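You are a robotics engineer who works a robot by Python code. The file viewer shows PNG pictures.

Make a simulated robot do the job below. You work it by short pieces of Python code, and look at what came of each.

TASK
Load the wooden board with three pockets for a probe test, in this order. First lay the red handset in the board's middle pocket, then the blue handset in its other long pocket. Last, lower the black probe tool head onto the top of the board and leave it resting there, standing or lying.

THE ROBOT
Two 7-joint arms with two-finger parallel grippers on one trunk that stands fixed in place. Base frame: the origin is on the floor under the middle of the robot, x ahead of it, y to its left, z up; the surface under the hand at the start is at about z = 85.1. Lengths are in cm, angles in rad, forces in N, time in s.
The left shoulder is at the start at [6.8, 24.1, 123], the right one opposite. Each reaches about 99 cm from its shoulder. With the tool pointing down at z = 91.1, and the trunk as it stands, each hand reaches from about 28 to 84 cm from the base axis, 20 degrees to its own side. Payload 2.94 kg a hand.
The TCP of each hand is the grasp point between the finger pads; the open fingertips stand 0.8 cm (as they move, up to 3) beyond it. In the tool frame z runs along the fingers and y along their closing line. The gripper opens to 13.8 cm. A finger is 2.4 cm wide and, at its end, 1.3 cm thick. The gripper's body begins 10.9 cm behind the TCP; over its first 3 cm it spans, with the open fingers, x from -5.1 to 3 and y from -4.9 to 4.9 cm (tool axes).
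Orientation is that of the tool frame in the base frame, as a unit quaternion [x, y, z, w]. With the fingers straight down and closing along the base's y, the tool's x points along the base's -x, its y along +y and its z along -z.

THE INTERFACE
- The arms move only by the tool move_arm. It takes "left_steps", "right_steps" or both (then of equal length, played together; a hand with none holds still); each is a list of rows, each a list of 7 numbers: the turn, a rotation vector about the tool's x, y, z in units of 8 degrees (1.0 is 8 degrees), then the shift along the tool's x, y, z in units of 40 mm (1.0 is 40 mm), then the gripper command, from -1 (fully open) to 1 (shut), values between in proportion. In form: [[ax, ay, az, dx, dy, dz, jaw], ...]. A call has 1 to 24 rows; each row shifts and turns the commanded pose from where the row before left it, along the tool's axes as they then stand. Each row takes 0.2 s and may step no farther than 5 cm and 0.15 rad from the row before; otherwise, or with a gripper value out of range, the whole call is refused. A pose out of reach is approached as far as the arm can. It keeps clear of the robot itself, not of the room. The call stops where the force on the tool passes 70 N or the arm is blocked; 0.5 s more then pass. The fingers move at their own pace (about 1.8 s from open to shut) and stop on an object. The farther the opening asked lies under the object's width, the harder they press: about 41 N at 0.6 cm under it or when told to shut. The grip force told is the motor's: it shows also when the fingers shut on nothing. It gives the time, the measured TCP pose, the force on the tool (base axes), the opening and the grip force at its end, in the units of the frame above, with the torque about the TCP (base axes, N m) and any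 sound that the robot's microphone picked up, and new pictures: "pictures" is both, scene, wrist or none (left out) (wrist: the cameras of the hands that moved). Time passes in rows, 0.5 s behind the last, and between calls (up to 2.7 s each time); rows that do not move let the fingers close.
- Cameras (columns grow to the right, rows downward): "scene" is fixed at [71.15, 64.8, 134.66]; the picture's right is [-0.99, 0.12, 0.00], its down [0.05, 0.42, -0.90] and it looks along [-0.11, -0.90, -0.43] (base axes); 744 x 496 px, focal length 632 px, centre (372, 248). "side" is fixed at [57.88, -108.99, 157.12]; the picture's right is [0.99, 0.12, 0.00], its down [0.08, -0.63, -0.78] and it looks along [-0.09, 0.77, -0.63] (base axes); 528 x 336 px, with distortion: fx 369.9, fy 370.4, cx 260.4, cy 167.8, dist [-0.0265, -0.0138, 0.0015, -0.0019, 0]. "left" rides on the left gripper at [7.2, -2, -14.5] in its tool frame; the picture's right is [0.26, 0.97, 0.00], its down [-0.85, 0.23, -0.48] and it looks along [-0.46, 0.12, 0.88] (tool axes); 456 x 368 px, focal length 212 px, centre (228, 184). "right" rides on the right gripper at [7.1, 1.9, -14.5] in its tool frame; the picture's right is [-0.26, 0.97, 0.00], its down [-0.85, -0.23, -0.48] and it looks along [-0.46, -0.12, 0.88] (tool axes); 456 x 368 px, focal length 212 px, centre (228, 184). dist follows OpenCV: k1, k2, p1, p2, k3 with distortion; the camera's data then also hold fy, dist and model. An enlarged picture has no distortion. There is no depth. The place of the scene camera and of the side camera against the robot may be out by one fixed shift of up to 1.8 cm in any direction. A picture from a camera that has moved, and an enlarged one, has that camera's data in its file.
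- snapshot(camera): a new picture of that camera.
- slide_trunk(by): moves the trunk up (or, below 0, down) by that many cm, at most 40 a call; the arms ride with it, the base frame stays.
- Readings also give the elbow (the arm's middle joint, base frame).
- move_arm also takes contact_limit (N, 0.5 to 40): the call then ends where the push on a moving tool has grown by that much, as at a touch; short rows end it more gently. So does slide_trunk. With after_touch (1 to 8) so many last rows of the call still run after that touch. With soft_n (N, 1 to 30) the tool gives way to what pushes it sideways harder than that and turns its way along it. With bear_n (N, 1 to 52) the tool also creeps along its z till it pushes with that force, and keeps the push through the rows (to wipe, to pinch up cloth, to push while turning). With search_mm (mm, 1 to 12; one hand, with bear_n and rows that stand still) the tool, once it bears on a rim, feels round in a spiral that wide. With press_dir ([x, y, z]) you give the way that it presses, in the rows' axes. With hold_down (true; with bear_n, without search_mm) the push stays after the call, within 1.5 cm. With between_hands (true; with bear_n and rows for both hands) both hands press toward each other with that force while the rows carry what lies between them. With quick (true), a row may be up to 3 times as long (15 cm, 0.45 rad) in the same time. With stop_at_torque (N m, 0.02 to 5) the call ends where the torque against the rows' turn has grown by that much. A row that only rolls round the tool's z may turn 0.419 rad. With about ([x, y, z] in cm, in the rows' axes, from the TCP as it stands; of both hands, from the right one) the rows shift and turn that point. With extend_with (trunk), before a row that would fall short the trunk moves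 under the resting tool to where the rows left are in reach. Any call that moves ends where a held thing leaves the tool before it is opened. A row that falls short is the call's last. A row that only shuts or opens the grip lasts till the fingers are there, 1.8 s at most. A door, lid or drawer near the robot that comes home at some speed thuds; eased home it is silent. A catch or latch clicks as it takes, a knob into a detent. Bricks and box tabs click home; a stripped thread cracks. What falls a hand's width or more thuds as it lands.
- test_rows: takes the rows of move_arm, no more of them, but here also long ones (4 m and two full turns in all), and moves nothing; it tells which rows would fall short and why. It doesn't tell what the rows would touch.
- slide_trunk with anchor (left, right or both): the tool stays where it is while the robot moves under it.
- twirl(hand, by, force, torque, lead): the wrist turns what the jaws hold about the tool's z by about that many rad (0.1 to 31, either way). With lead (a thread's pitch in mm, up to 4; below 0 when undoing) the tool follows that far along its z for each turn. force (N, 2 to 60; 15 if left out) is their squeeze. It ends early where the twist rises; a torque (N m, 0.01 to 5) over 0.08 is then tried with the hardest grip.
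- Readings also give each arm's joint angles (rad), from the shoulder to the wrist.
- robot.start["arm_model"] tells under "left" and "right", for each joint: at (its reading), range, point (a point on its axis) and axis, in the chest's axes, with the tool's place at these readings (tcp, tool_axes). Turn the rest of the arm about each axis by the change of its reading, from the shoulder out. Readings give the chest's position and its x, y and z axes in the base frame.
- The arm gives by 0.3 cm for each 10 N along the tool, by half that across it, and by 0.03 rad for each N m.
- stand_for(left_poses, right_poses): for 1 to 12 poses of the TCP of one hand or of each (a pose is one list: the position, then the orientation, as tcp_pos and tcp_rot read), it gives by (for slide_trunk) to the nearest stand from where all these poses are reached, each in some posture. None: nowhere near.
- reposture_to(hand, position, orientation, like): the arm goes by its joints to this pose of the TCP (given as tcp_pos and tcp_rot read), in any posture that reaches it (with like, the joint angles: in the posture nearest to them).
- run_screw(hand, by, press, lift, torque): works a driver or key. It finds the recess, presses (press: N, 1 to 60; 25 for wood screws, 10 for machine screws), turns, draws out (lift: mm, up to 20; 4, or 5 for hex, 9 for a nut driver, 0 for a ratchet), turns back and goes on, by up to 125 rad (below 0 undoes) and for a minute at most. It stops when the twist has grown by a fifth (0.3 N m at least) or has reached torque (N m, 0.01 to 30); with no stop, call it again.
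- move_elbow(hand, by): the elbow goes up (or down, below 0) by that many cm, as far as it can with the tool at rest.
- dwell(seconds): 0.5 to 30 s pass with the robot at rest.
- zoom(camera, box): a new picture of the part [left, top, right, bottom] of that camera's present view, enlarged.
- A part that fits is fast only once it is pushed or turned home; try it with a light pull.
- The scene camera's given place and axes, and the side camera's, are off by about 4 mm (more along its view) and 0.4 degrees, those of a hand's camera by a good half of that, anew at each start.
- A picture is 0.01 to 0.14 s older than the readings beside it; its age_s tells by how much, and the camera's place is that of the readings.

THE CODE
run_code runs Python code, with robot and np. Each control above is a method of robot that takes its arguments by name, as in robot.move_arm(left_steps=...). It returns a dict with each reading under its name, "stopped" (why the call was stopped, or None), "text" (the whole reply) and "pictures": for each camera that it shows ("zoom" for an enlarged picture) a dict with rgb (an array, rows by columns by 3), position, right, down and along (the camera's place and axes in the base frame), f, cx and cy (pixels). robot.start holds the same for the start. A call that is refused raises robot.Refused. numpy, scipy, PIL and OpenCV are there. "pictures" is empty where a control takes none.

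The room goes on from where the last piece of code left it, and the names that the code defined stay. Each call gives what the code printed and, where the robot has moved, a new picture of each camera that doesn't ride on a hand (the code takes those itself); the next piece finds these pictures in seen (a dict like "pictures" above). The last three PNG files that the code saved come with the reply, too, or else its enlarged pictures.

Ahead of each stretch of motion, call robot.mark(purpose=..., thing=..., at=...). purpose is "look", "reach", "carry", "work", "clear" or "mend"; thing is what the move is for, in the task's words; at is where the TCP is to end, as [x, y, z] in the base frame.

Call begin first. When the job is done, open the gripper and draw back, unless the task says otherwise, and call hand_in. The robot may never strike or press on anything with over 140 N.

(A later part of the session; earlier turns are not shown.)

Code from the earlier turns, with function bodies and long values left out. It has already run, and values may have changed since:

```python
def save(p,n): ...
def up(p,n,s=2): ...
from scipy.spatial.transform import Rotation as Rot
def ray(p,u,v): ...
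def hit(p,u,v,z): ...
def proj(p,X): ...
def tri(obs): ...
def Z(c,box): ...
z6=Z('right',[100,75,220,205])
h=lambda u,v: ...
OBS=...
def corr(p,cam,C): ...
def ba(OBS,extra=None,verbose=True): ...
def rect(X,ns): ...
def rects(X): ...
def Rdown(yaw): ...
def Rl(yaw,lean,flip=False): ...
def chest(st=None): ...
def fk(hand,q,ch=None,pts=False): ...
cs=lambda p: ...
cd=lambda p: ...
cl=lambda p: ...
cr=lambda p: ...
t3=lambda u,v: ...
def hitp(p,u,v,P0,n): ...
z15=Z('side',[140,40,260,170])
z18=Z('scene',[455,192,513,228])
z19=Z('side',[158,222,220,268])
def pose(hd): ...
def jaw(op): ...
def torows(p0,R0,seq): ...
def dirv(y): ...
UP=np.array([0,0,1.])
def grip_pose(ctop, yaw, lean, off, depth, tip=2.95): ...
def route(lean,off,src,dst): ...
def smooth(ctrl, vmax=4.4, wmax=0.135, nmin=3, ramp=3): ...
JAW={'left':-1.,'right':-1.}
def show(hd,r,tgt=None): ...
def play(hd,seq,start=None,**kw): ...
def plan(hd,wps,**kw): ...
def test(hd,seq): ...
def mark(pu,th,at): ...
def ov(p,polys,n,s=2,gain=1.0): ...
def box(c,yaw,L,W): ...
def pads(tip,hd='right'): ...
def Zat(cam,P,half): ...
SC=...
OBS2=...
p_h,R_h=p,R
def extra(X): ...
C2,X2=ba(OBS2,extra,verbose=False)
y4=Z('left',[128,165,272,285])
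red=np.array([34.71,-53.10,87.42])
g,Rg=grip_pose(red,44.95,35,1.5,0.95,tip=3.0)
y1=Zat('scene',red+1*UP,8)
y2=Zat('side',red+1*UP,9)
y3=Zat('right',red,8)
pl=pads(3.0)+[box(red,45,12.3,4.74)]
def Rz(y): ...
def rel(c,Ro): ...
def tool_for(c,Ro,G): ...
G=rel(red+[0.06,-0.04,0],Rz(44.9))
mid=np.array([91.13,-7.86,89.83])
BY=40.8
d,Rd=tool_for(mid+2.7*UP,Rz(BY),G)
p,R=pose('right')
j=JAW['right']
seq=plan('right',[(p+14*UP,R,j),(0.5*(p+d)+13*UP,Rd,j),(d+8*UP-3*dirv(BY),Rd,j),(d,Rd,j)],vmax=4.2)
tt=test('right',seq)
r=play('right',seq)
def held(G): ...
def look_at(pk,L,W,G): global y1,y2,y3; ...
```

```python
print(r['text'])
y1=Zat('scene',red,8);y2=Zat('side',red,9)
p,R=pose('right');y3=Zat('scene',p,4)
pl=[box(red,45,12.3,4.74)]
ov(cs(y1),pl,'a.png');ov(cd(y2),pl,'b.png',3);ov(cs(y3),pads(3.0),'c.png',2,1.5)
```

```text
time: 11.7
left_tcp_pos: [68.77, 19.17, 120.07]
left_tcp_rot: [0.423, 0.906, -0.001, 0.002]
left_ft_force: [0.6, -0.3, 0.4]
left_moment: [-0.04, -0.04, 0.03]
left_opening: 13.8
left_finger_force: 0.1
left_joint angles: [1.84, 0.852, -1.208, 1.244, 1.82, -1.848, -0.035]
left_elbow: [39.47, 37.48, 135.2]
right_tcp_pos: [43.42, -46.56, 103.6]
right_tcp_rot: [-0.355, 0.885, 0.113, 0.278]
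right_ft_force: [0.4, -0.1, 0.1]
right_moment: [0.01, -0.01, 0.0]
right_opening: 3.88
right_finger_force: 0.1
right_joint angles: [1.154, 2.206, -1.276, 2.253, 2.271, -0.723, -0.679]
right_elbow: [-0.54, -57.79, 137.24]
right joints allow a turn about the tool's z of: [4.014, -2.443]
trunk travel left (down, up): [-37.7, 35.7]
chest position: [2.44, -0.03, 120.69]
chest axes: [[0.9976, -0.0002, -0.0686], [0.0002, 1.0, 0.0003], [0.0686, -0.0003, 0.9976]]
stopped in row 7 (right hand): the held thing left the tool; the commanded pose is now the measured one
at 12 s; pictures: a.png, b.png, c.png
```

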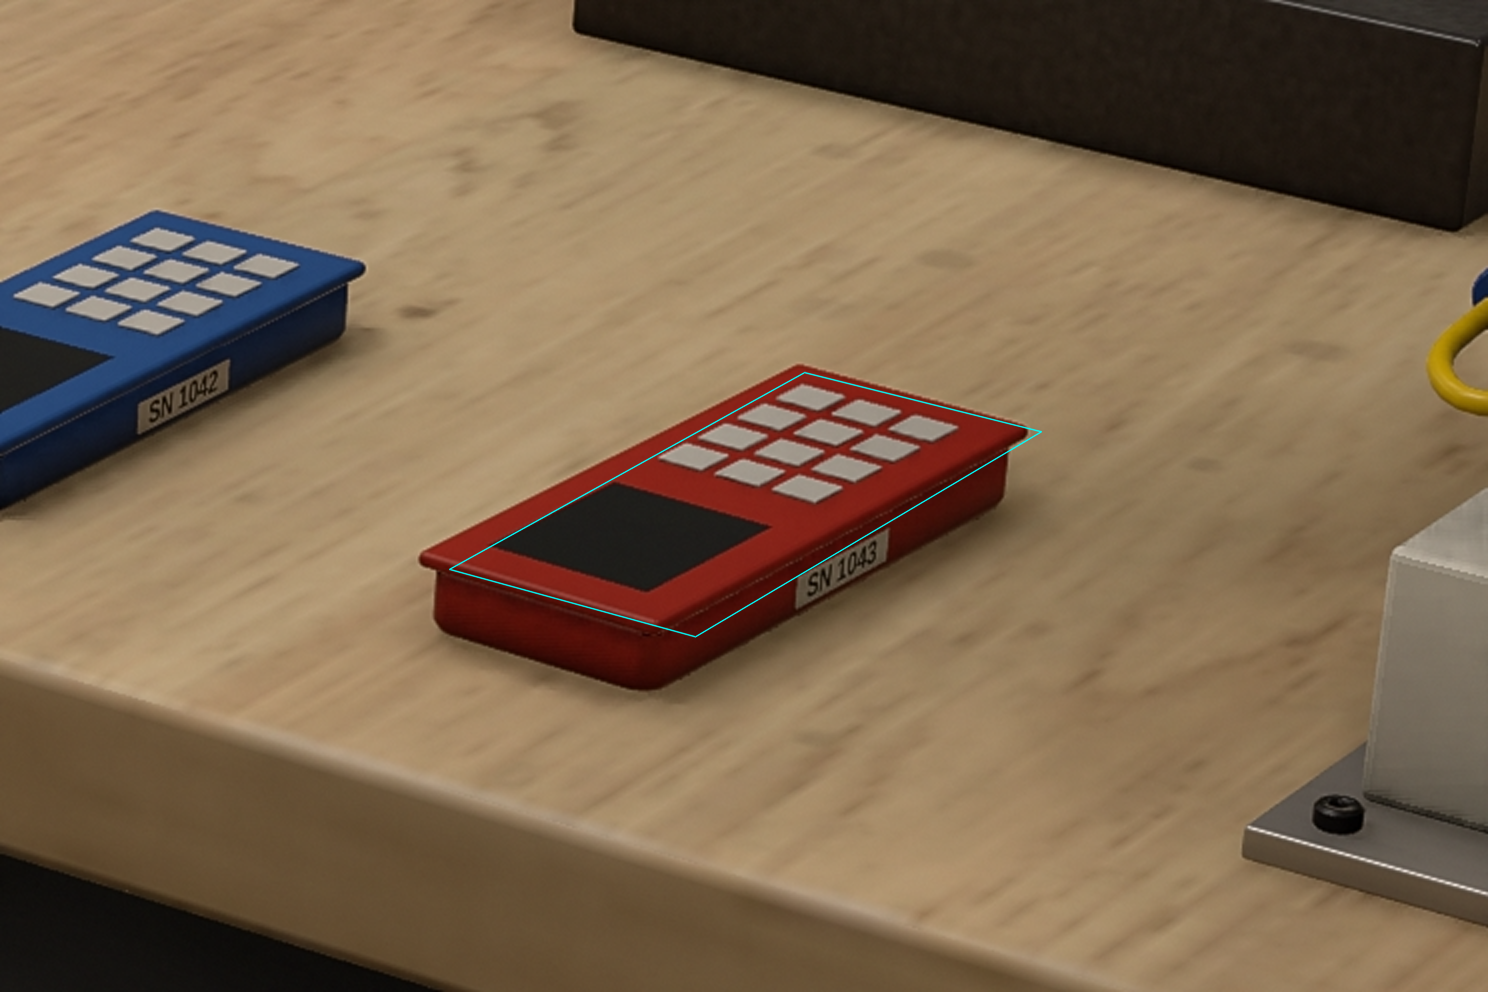

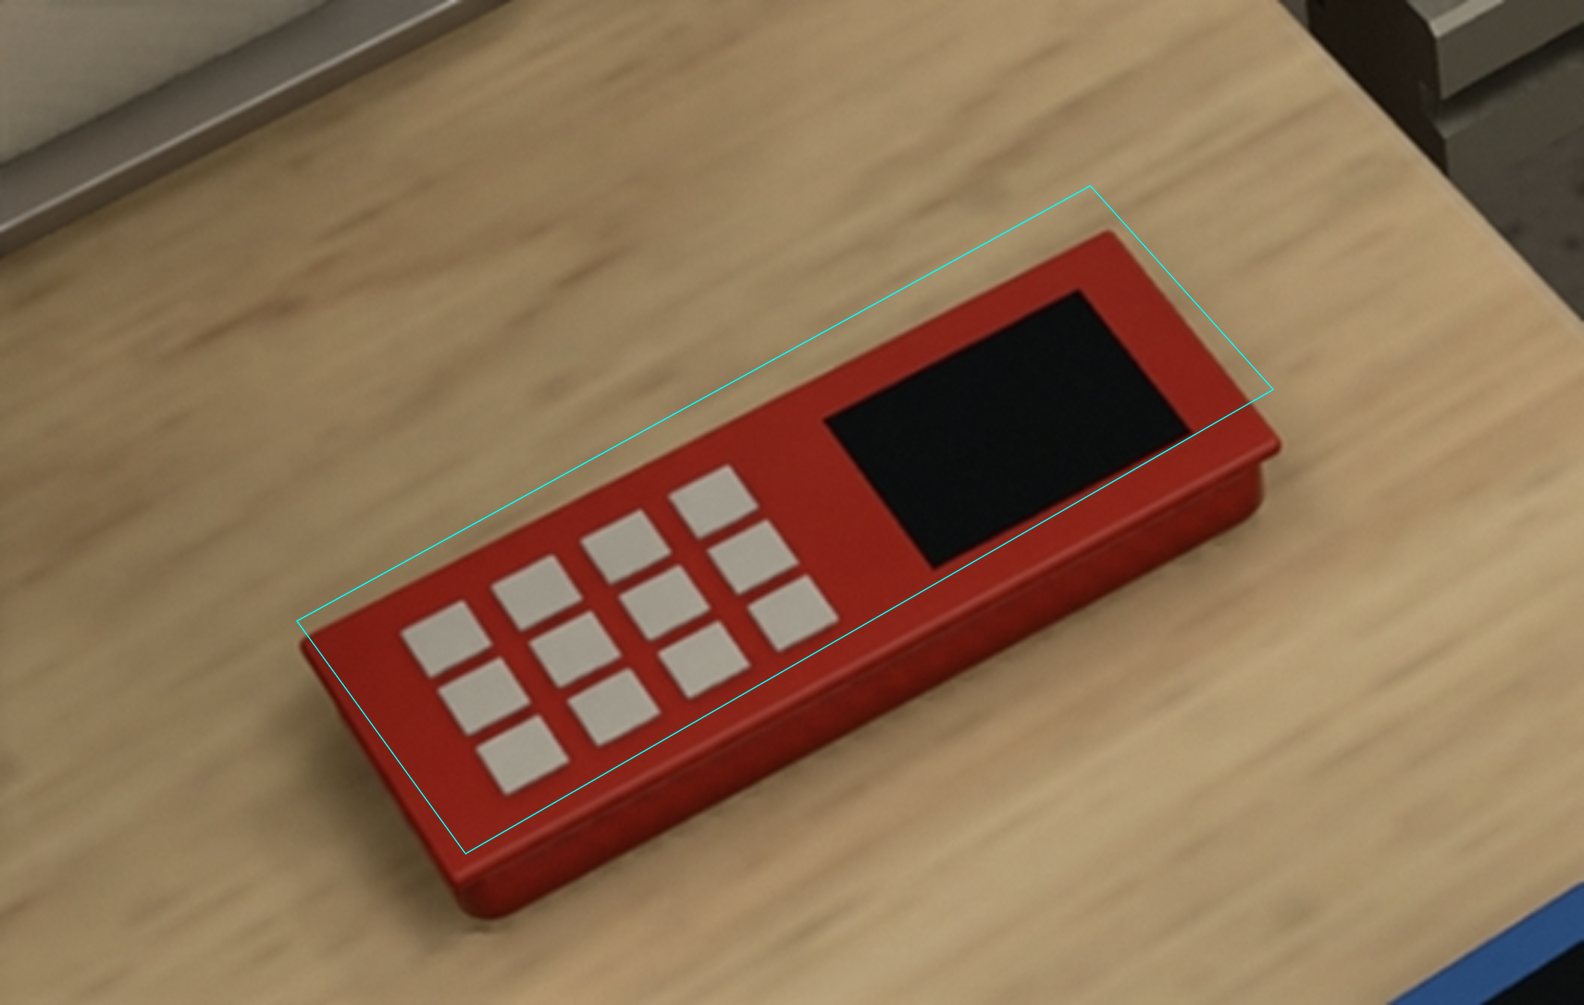

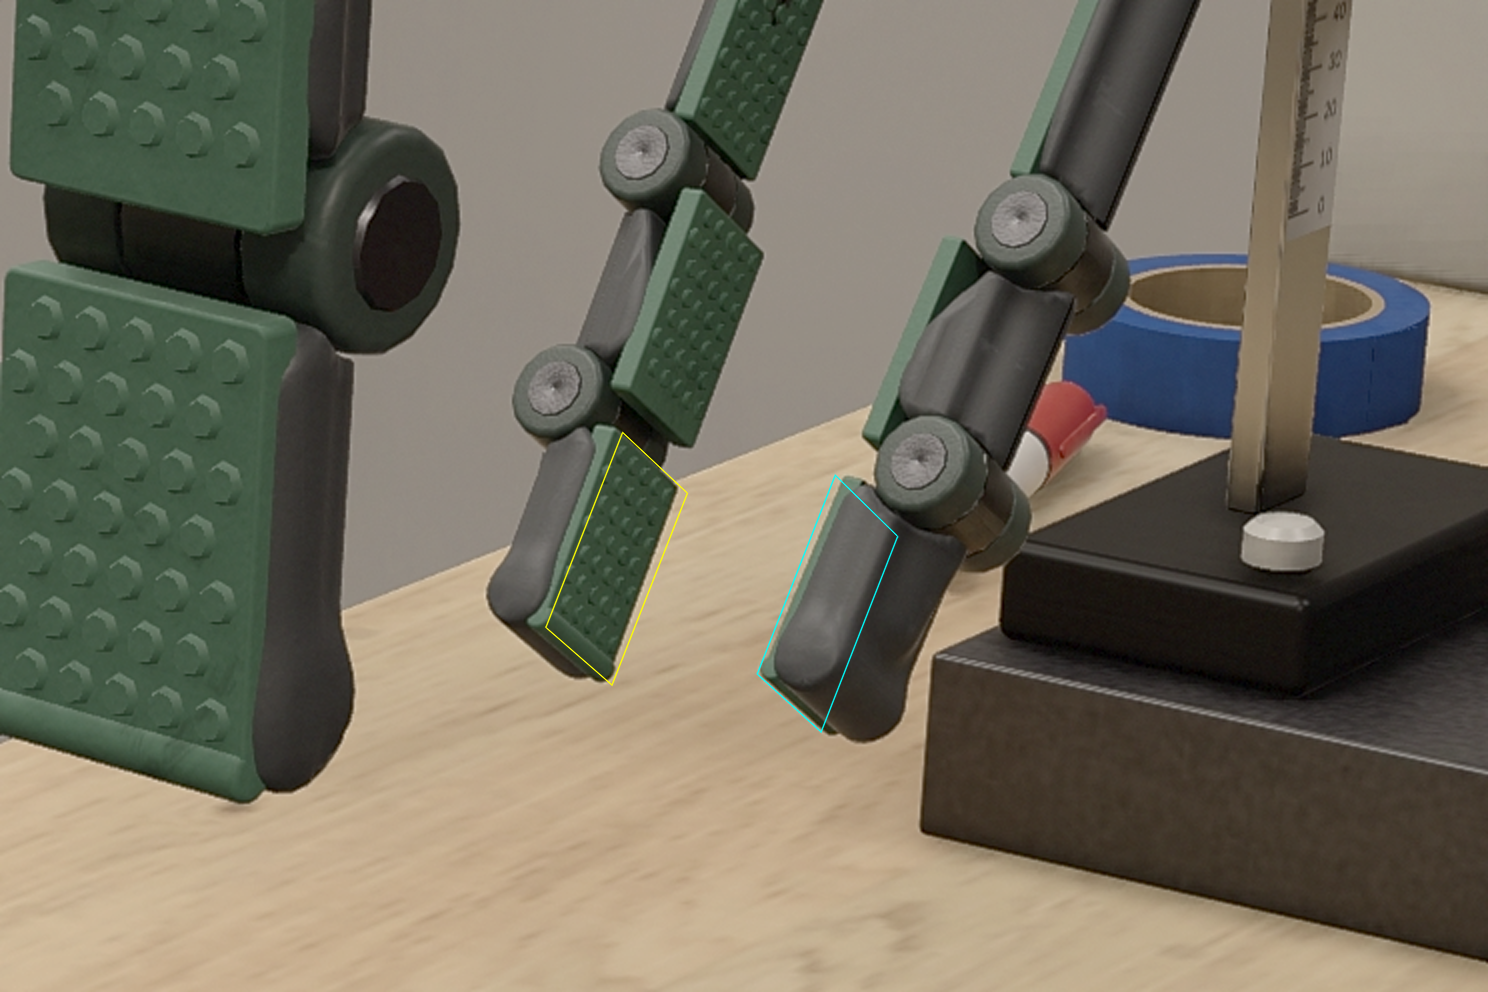

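```python
def screen_pose(obs):
    # obs: Kn,Sn,Sf,Kf each a list of (pic,u,v)
    P=[];E=[]
    for o in obs:
        A=np.zeros((3,3));b=np.zeros(3)
        for oo in o:
            o_,d_=ray(*oo);M=np.eye(3)-np.outer(d_,d_);A+=M;b+=M@o_
        P.append(np.linalg.solve(A,b));E.append(tri(o)[1])
    return np.array(P),E
P,E=screen_pose([[(cs(y1),*h(*a)),(cd(y2),*t3(*b))] for a,b in [((1030,431),(299,644)),((655,626),(1111,229)),((417,556),(1283,443)),((799,363),(457,880))]])
print(P.round(2),E,rect(P,range(4)))
P,E=screen_pose([[(cs(y1),*h(*a)),(cd(y2),*t3(*b))] for a,b in [((772,526),(823,419)),((647,592),(1078,290)),((494,547),(1192,432)),((621,482),(934,569))]])
print(P.round(2),E,rect(P,range(4)))
for off in (0.5,1.5,3):
    out=[]
    for lean in (0,5,10,15,20,25,28,30,32,35):
        t,R=grip_pose(mid+1.5*UP,BY,lean,off,1.25,3.0)
        out.append((lean,robot.stand_for(right_poses=[list(t)+list(R.as_quat())])['by']))
    print(off,out)
for lean in (10,15,20,25,28,30):
    t,R=grip_pose(mid+1.5*UP,BY,lean,1.5,1.25,3.0)
    print(lean,test('right',[(t+8*UP-10*dirv(BY),R,0),(t,R,0)]))
```

```text
[[ 28.79 -56.07  87.33]
 [ 37.86 -47.78  87.35]
 [ 41.07 -51.28  87.35]
 [ 32.04 -59.54  87.45]] [[0.0, 0.0], [0.02, 0.02], [0.02, 0.02], [0.02, 0.02]] (array([ 34.94, -53.67,  87.37]), np.float64(12.26), np.float64(4.75), np.float64(42.44), np.float64(-47.18))
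[[ 34.76 -51.69  87.48]
 [ 37.68 -49.02  87.45]
 [ 39.77 -51.29  87.44]
 [ 36.85 -53.99  87.46]] [[0.01, 0.01], [0.01, 0.01], [0.02, 0.02], [0.04, 0.04]] (array([ 37.26, -51.5 ,  87.46]), np.float64(3.97), np.float64(3.1), np.float64(42.57), np.float64(-47.56))
0.5 [(0, None), (5, None), (10, None), (15, None), (20, None), (25, None), (28, -30.0), (30, -30.0), (32, -30.0), (35, -30.0)]
1.5 [(0, None), (5, None), (10, None), (15, None), (20, None), (25, None), (28, -30.0), (30, -30.0), (32, -30.0), (35, -30.0)]
3 [(0, None), (5, None), (10, None), (15, None), (20, None), (25, -30.0), (28, -30.0), (30, -30.0), (32, -30.0), (35, -30.0)]
10 right hand would fall short: row 2 (row 2: the arm is stretched; short by 12.2 cm and 0.0 rad; no clear posture reaches the last pose from here; with extend_with the robot looks for a place from which the rows are in reach)
15 right hand would fall short: row 2 (row 2: the arm is stretched; short by 8.9 cm and 0.0 rad; the last pose is in reach with the trunk moved by -25.0 cm; with extend_with the robot looks for a place from which the rows are in reach)
20 right hand would fall short: row 2 (row 2: the arm is stretched; short by 5.8 cm and 0.0 rad; the last pose is in reach with the trunk moved by -15.0 cm; with extend_with the robot looks for a place from which the rows are in reach)
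25 right hand would fall short: row 2 (row 2: the arm is stretched; short by 3.0 cm and 0.0 rad; the last pose is in reach with the trunk moved by -10.0 cm; with extend_with the robot looks for a place from which the rows are in reach)
28 right hand would fall short: row 2 (row 2: the arm is stretched; short by 1.4 cm and 0.0 rad; the last pose is in reach with the trunk moved by -5.0 cm; with extend_with the robot looks for a place from which the rows are in reach)
30 every row is in reach
at 12 s; pictures: scene, side
```

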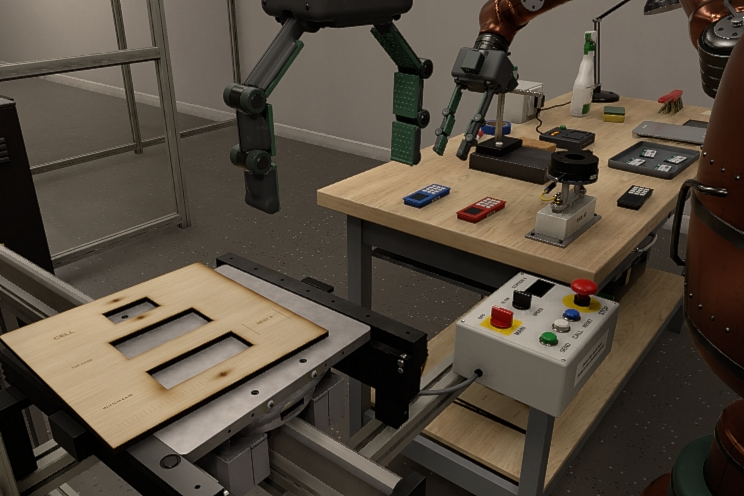

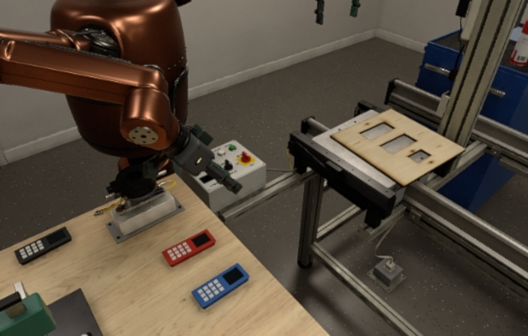

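```python
red=np.array([34.95,-53.64,87.42]);ry=42.5
w1=Z('scene',[400,60,744,496]);w2=Z('side',[20,0,290,230])
up(w1,'a.png');ov(cd(w2),[],'b.png',3,1.4)
w3=robot.snapshot(camera='left')['pictures']['left'];ov(cl(w3),[],'c.png',3,1.3)
```

```text
at 12 s; pictures: a.png, b.png, c.png
```

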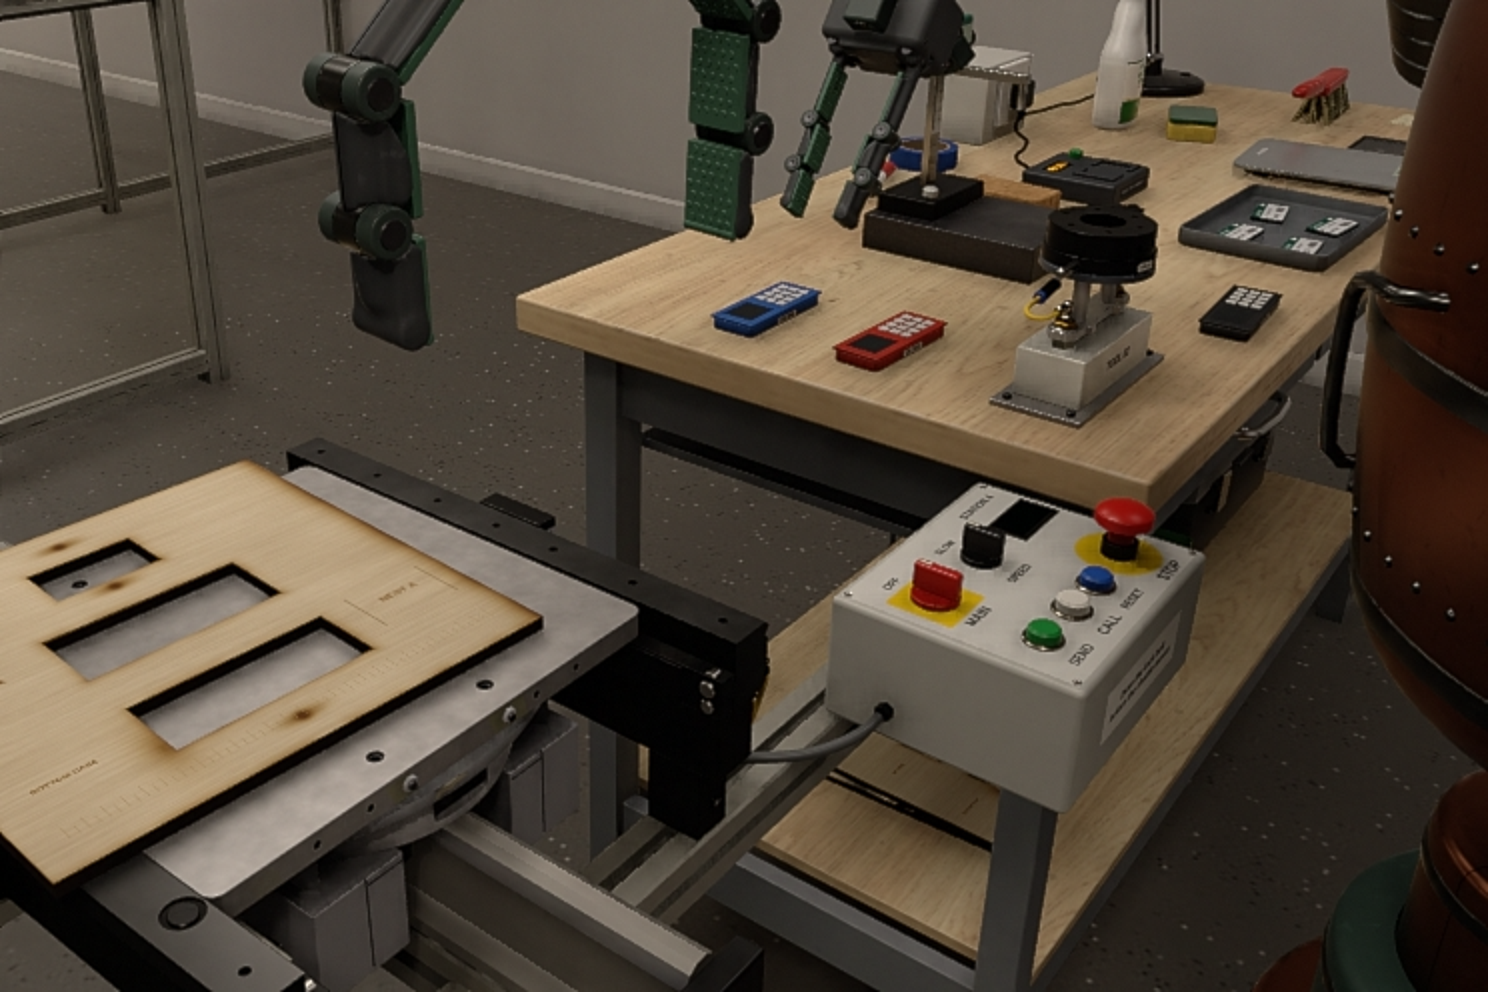

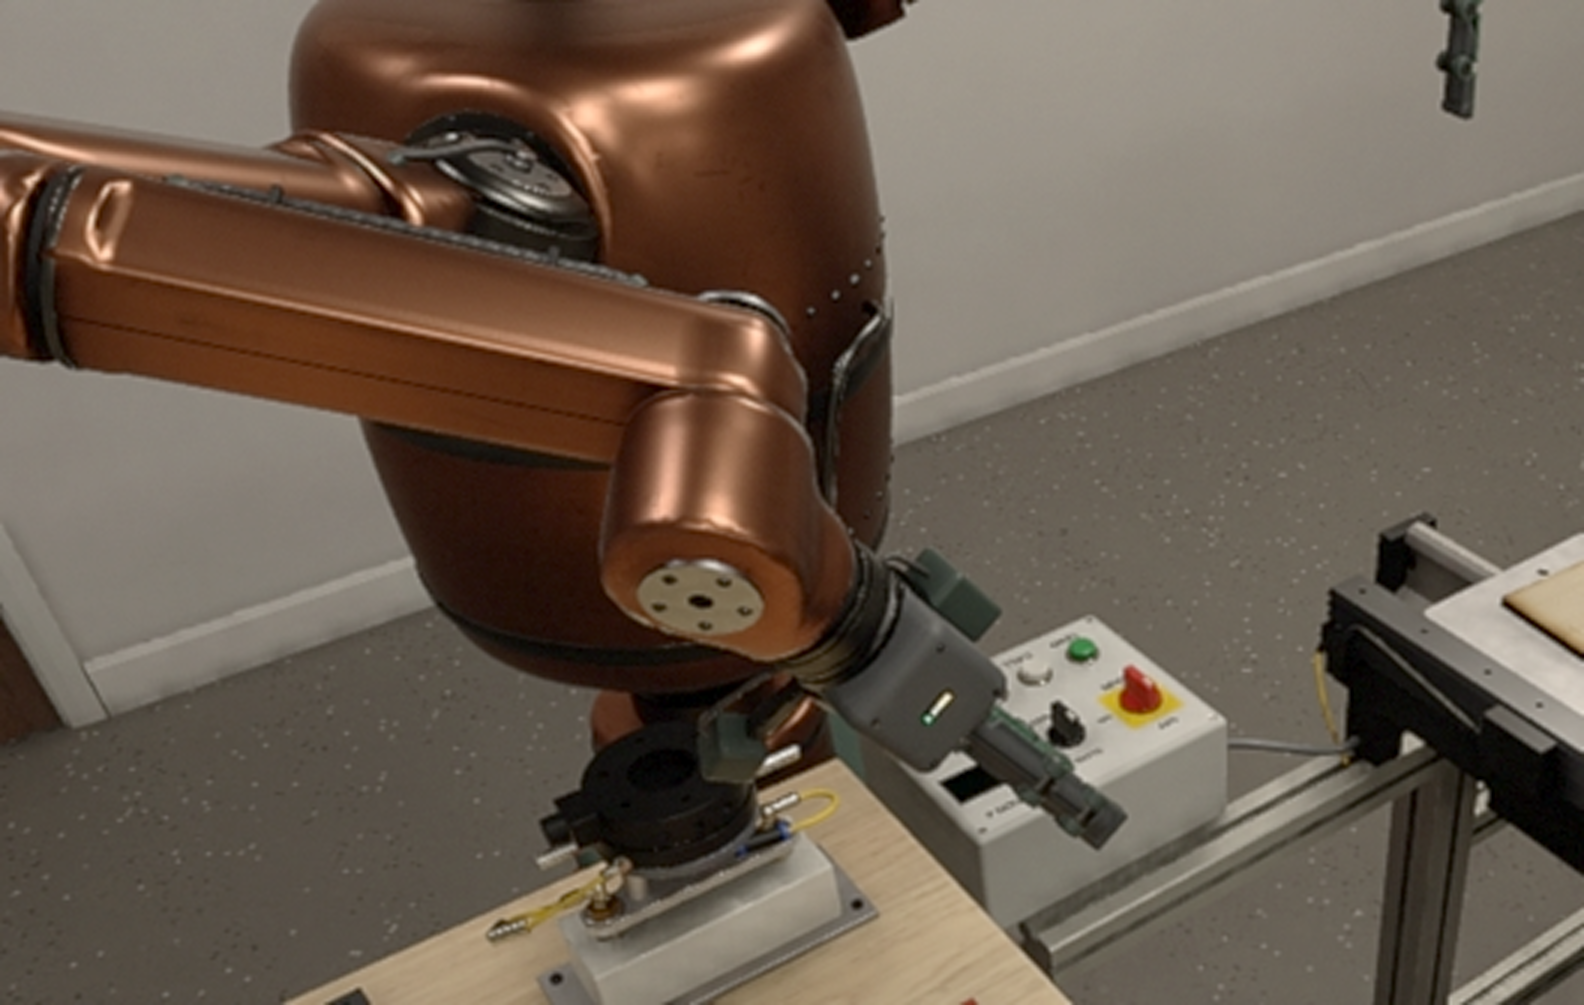

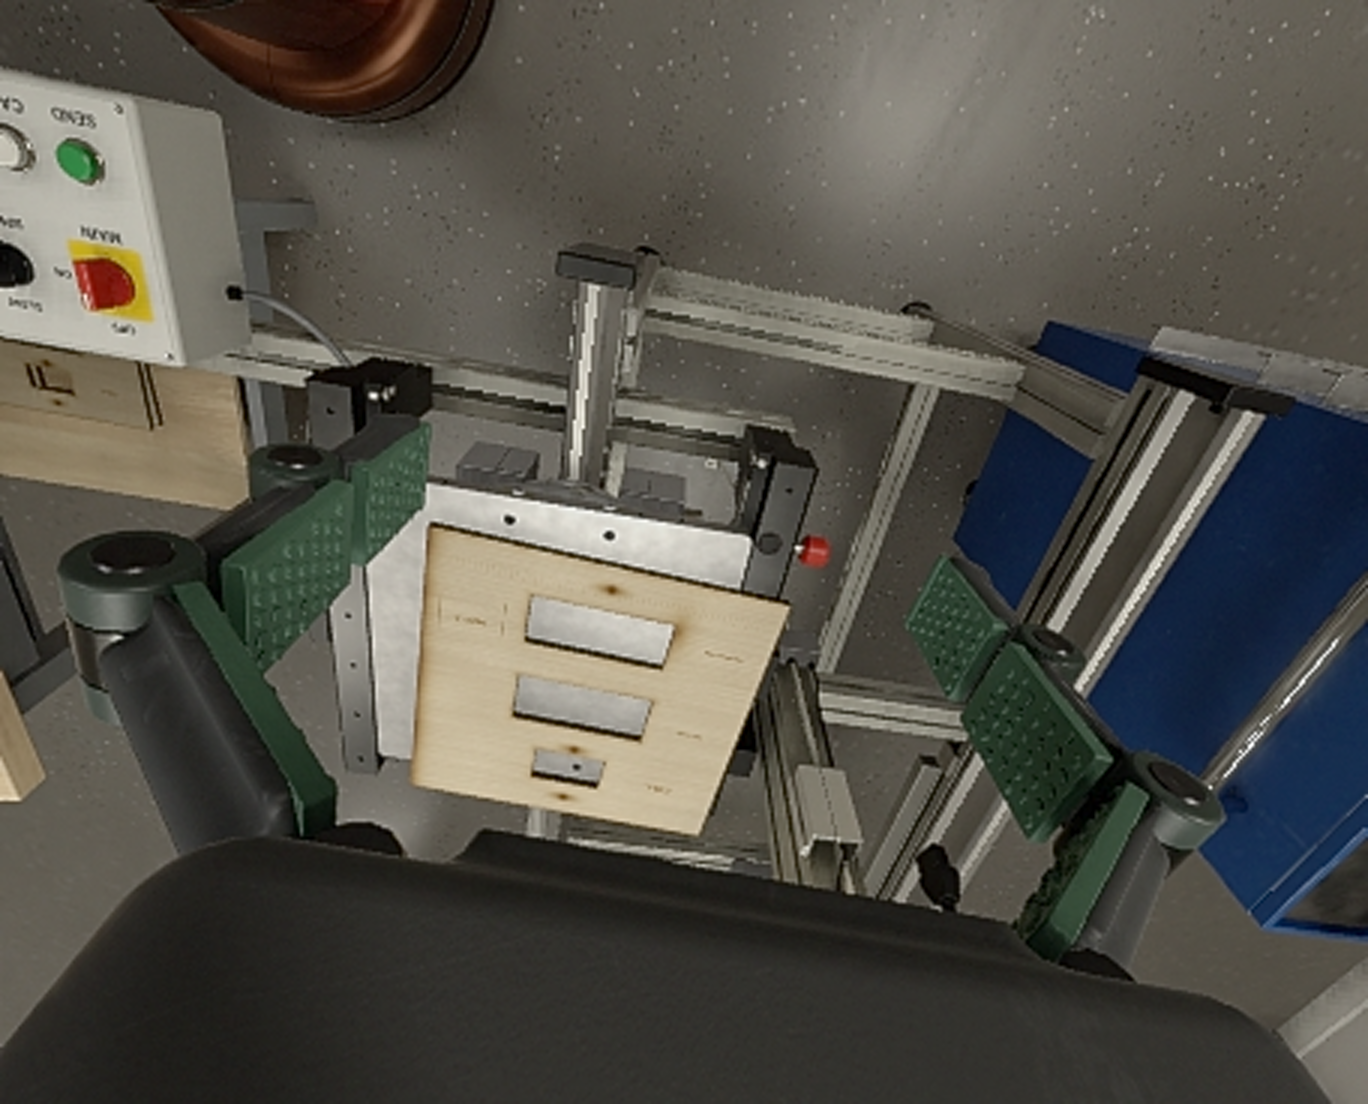

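```python
print('estop',tri([(cs(w1),*h(1123,513)),(cd(z15),*h(517,605))]))
print('box corner send',tri([(cs(w1),*h(1077,683)),(cd(z15),*h(704,520))]))
print('box corner stop',tri([(cs(w1),*h(1193,552)),(cd(z15),*h(439,637))]))
print('table corner',tri([(cs(w1),*h(1148,485)),(cd(w2),*t3(836,758))]))
print('handle bottom',tri([(cs(w1),*h(1335,458)),(cd(z15),*h(390,425))]))
print('handle top',tri([(cs(w1),*h(1356,285)),(cd(w2),*t3(838,365))]))
# trunk silhouette: distance of the edge rays from the trunk axis
for pc,uvs in [(cs(w1),[h(1440,0),h(1400,170),h(1375,300),h(1352,480),h(1355,600),h(1400,700)]),(cd(w2),[t3(830,0),t3(870,150),t3(892,330),t3(888,520)])]:
    for uv in uvs:
        o,d=ray(pc,*uv);t=-(o[:2]@d[:2])/(d[:2]@d[:2]);Q=o+t*d;print(Q.round(1),np.hypot(*Q[:2]).round(1))
```

```text
estop (array([ 28.05, -18.87,  87.11]), [0.1, 0.1])
box corner send (array([36.96, -3.99, 83.81]), [0.09, 0.09])
box corner stop (array([ 22.52, -18.47,  83.83]), [0.14, 0.14])
table corner (array([ 22.7 , -25.63,  85.69]), [0.12, 0.12])
handle bottom (array([ 18.66, -10.99,  94.67]), [0.28, 0.28])
handle top (array([ 21.12,  -8.7 , 107.53]), [0.19, 0.19])
[ 17.6 -12.3 123. ] 21.5
[ 17.6 -12.3 113.2] 21.5
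[ 17.4 -12.2 105. ] 21.2
[ 16.3 -11.8  92.7] 20.1
[ 14.6 -11.   84. ] 18.3
[10.9 -9.  77. ] 14.1
[ 18.9   6.6 127.9] 20.0
[ 20.3   6.8 117.4] 21.4
[ 20.1   6.8 103.2] 21.2
[17.6  6.3 85.7] 18.7
at 12 s; pictures: none, as the robot has not moved
```

```python
g,Rg=grip_pose(red,ry,19,1.4,1.3,tip=3.0)
pre=g+2.6*UP
seq=plan('right',[(pre+8*UP,Rl(ry,21),jaw(6.8)),(pre,Rg,jaw(6.8))]);tt=test('right',seq+[(g,Rg,0)]);print(len(seq),tt,g)
assert 'every row' in tt
mark('mend','red handset',g);r=play('right',seq)
r=play('right',plan('right',[(g,Rg,jaw(6.2))],vmax=1.0,ramp=1),contact_limit=6)
y1=Zat('scene',red+1*UP,8);y2=Zat('side',red+1*UP,9);y3=Zat('right',red,8)
pl=pads(2.9)+[box(red,ry,12.3,4.74)]
ov(cs(y1),pl,'a.png');ov(cd(y2),pl,'b.png',3);ov(cr(y3),pl,'c.png',3)
```

```text
7 every row is in reach [ 34.03424096 -54.47913855  89.34723751]
t 13.6 stopped None pos [ 34.02 -54.5   91.94] F [1.0, -0.5, 0.3] M [0.02, -0.03, -0.01] open 6.61 grip 0.1
  q [0.923, 2.222, -1.433, 2.272, 2.004, -0.63, -0.696] elbow [-0.57, -57.52, 138.3] chest [2.49, -0.02, 120.69]
  err [-0.01 -0.02 -0.01] [ 0.19 -0.05 -0.17]
   {"right joints allow a turn about the tool's z of": [4.363, -2.269]}
t 15.1 stopped None pos [ 34.18 -54.57  89.43] F [-0.1, -0.3, -0.4] M [0.0, 0.02, 0.04] open 6.3 grip 0.0
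  q [0.876, 2.178, -1.456, 2.271, 1.925, -0.562, -0.651] elbow [1.13, -58.14, 137.5] chest [2.51, 0.0, 120.59]
  err [ 0.15 -0.09  0.08] [-0.33 -0.01 -0.12]
   {"right joints allow a turn about the tool's z of": [4.363, -2.269]}
at 15 s; pictures: scene, side, a.png, b.png, c.png
```

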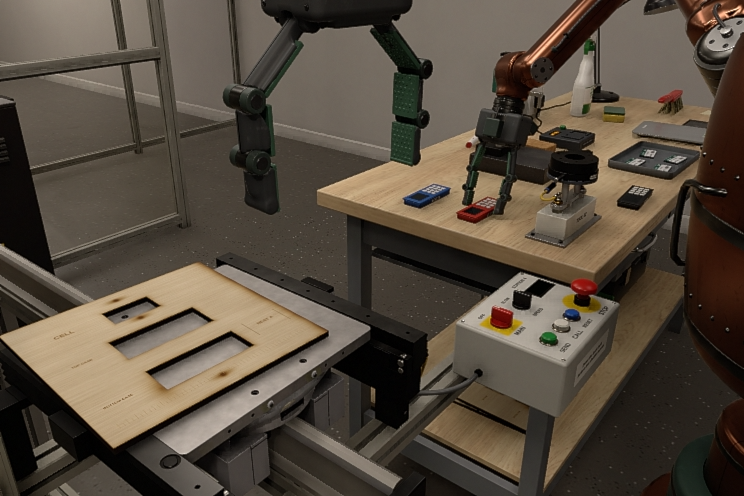

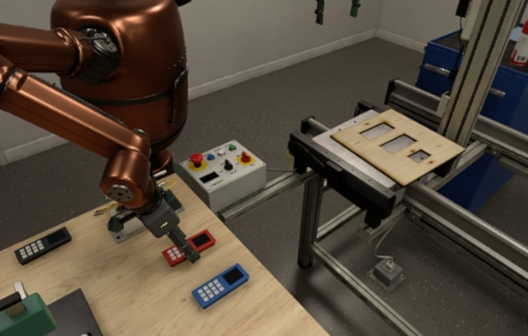

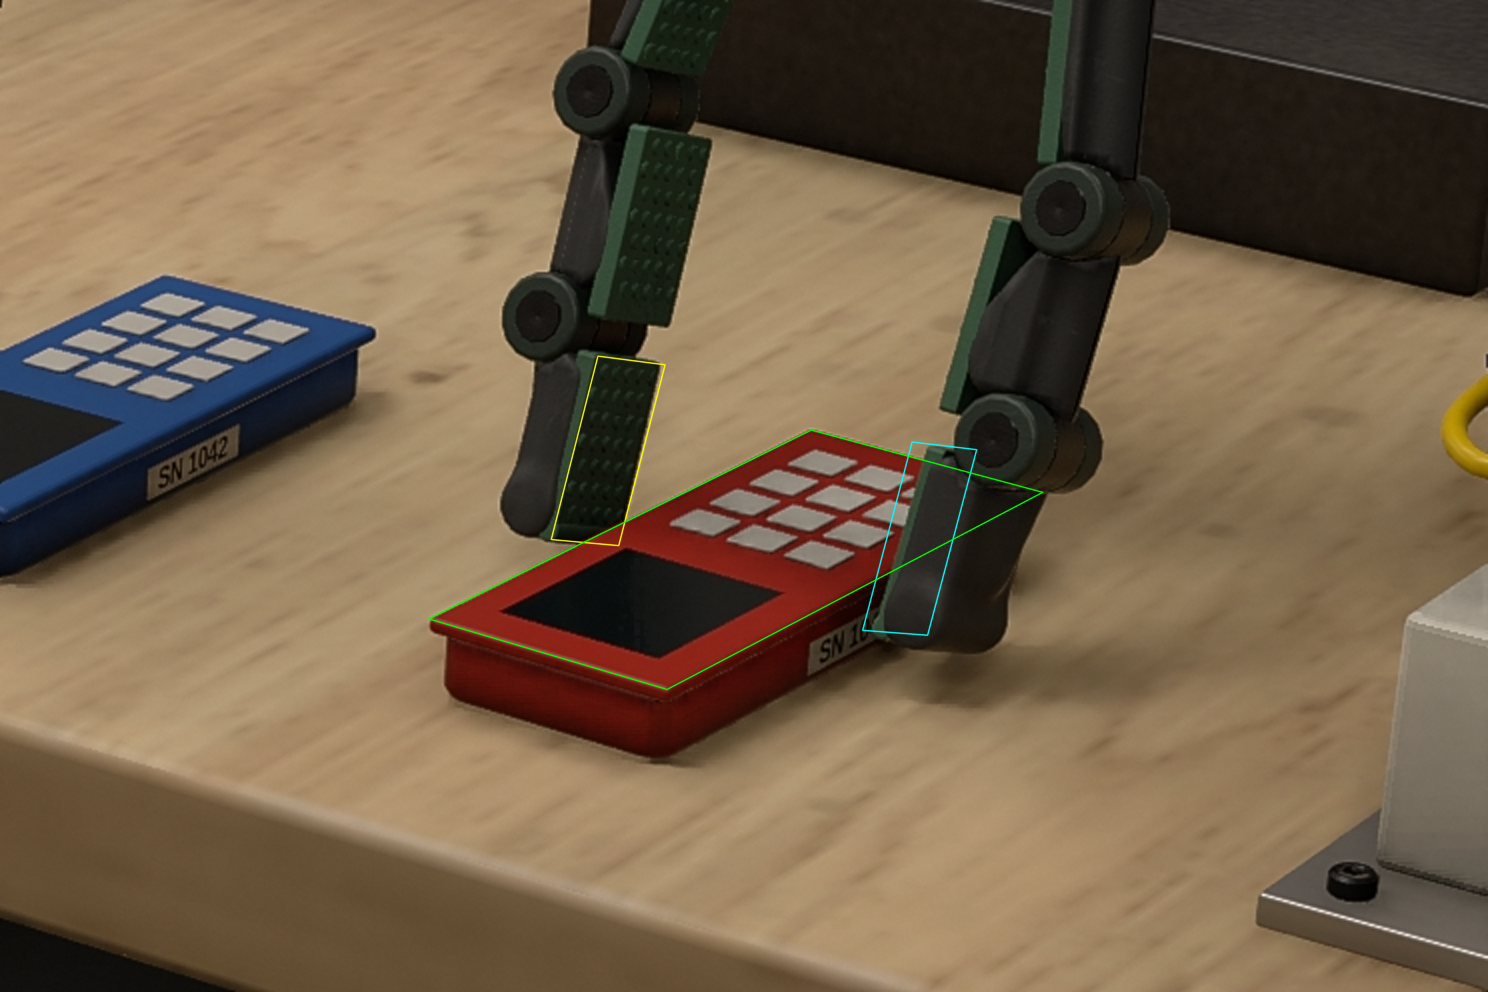

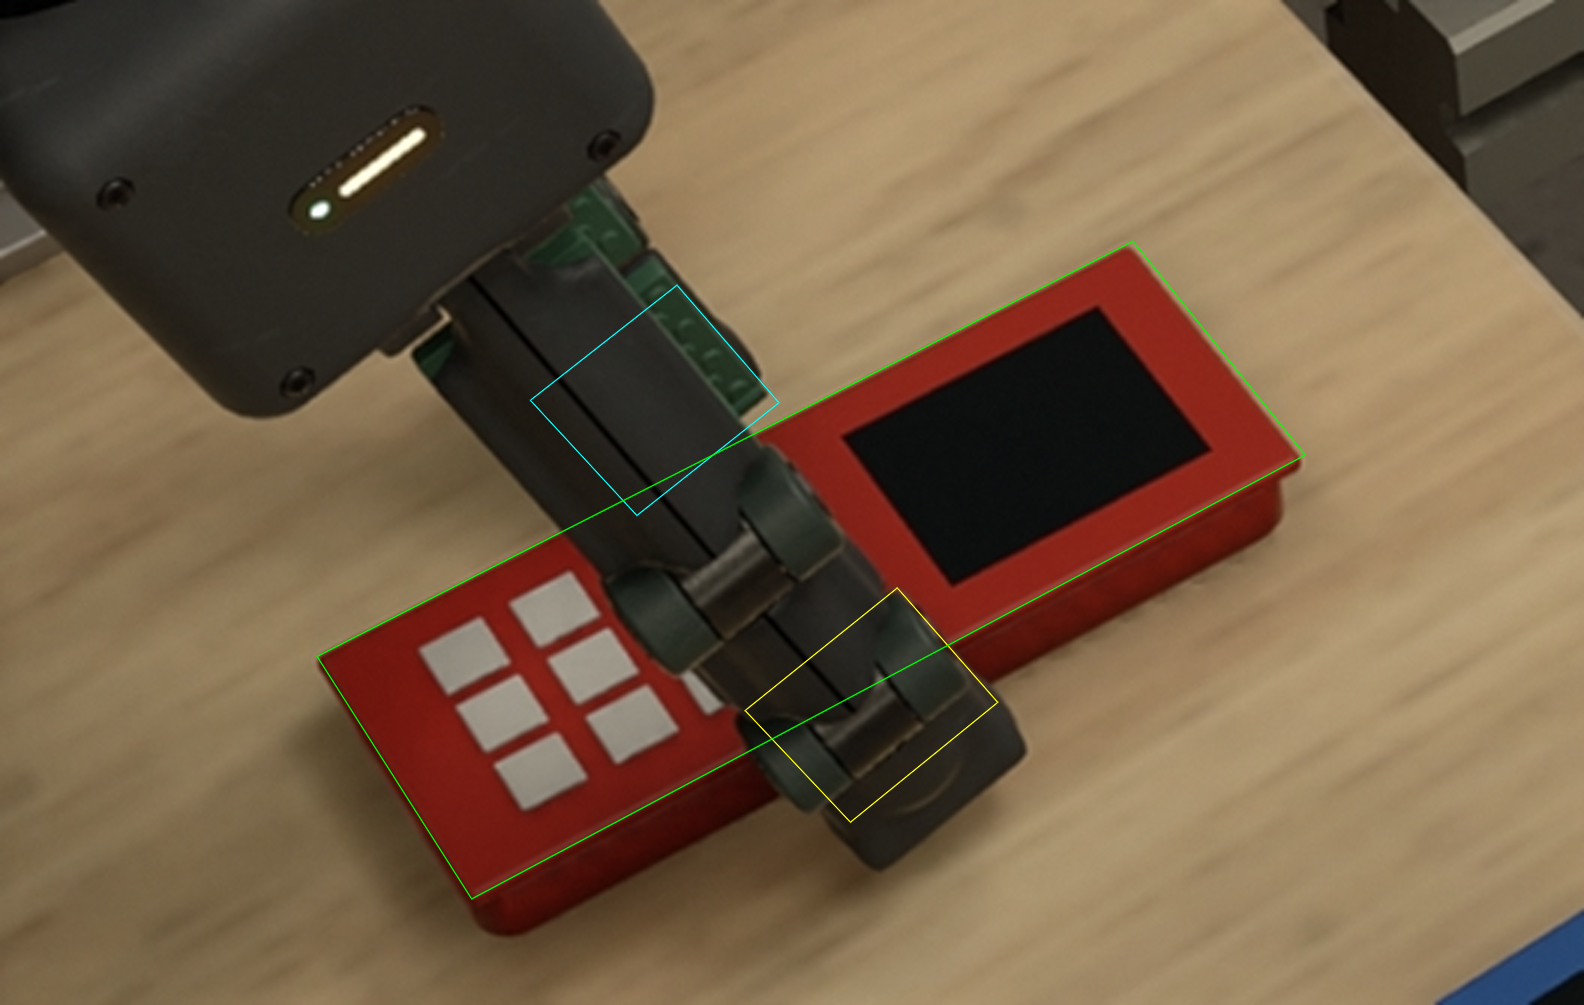

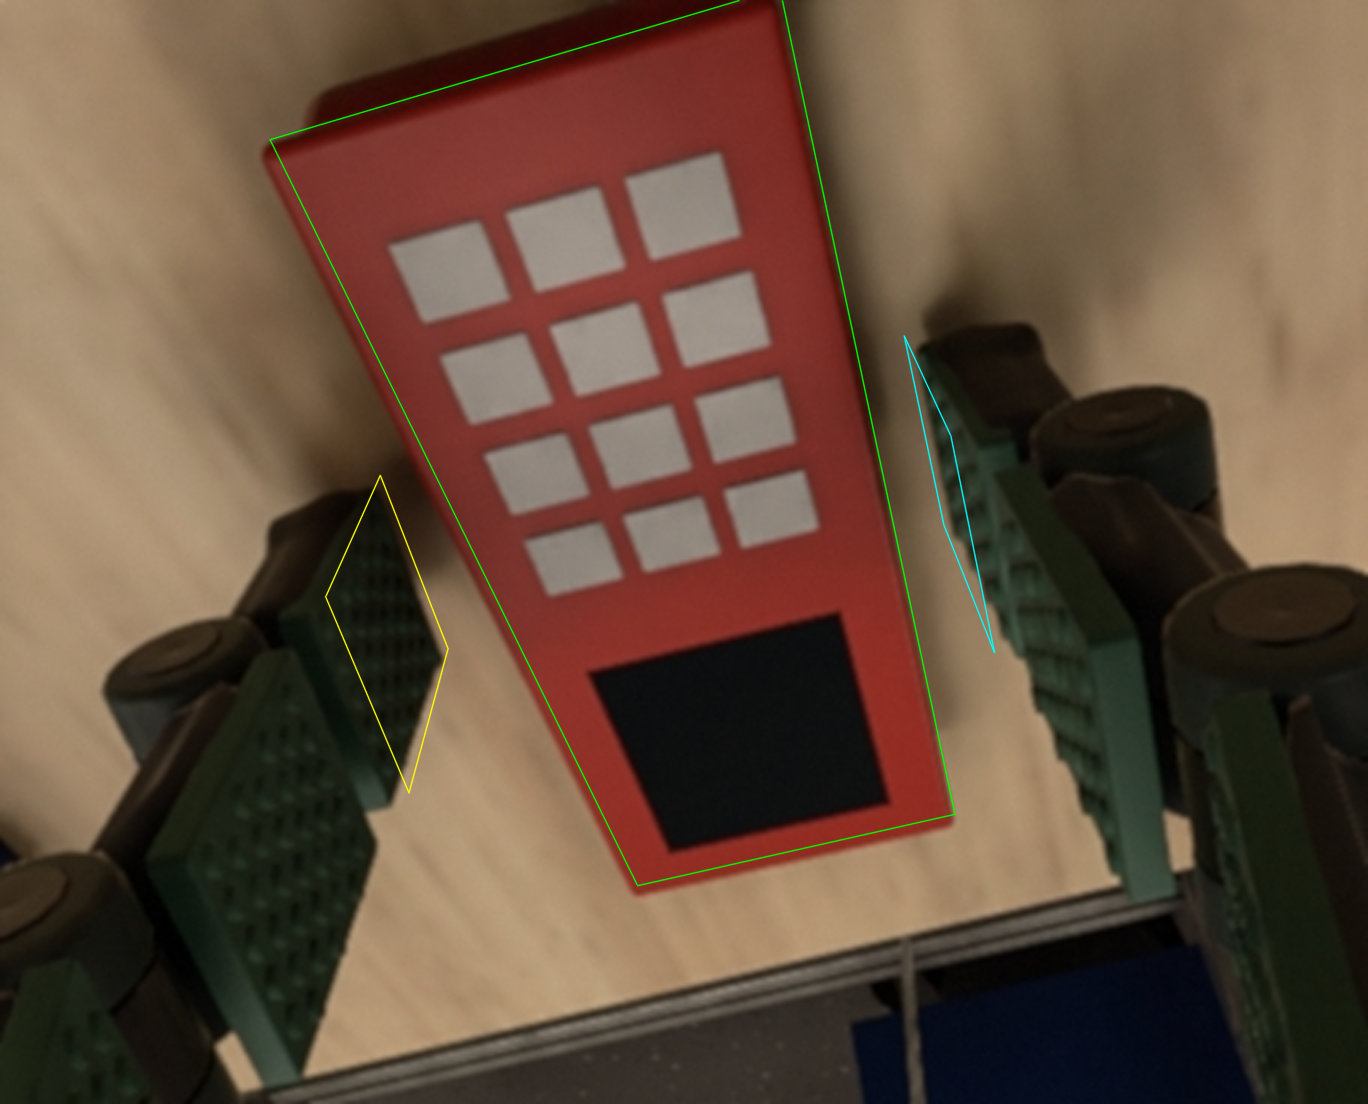

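```python
r=play('right',[(*pose('right'),1.0)])
y1=Zat('scene',red+1*UP,8);y2=Zat('side',red+1*UP,9);y3=Zat('right',red-1*dirv(ry),9)
pl=[box(red,ry,12.3,4.74)]
ov(cs(y1),pl,'a.png',2,1.4);ov(cd(y2),pl,'b.png',3);ov(cr(y3),pl,'c.png',3,1.4)
```

```text
t 16.1 stopped None pos [ 34.14 -54.61  89.39] F [0.6, 1.5, 0.5] M [0.06, -0.04, 0.05] open 4.78 grip 39.5
  q [0.876, 2.176, -1.457, 2.269, 1.929, -0.564, -0.654] elbow [1.13, -58.14, 137.5] chest [2.5, 0.01, 120.6]
  err [-0.04 -0.04 -0.04] [0. 0. 0.]
   {'left_mean force': [0.05, 0.04, 0.14], 'right_mean force': [0.2, -0.04, -0.01], "right joints allow a turn about the tool's z of": [4.363, -2.269]}
at 16 s; pictures: scene, side, a.png, b.png, c.png
```

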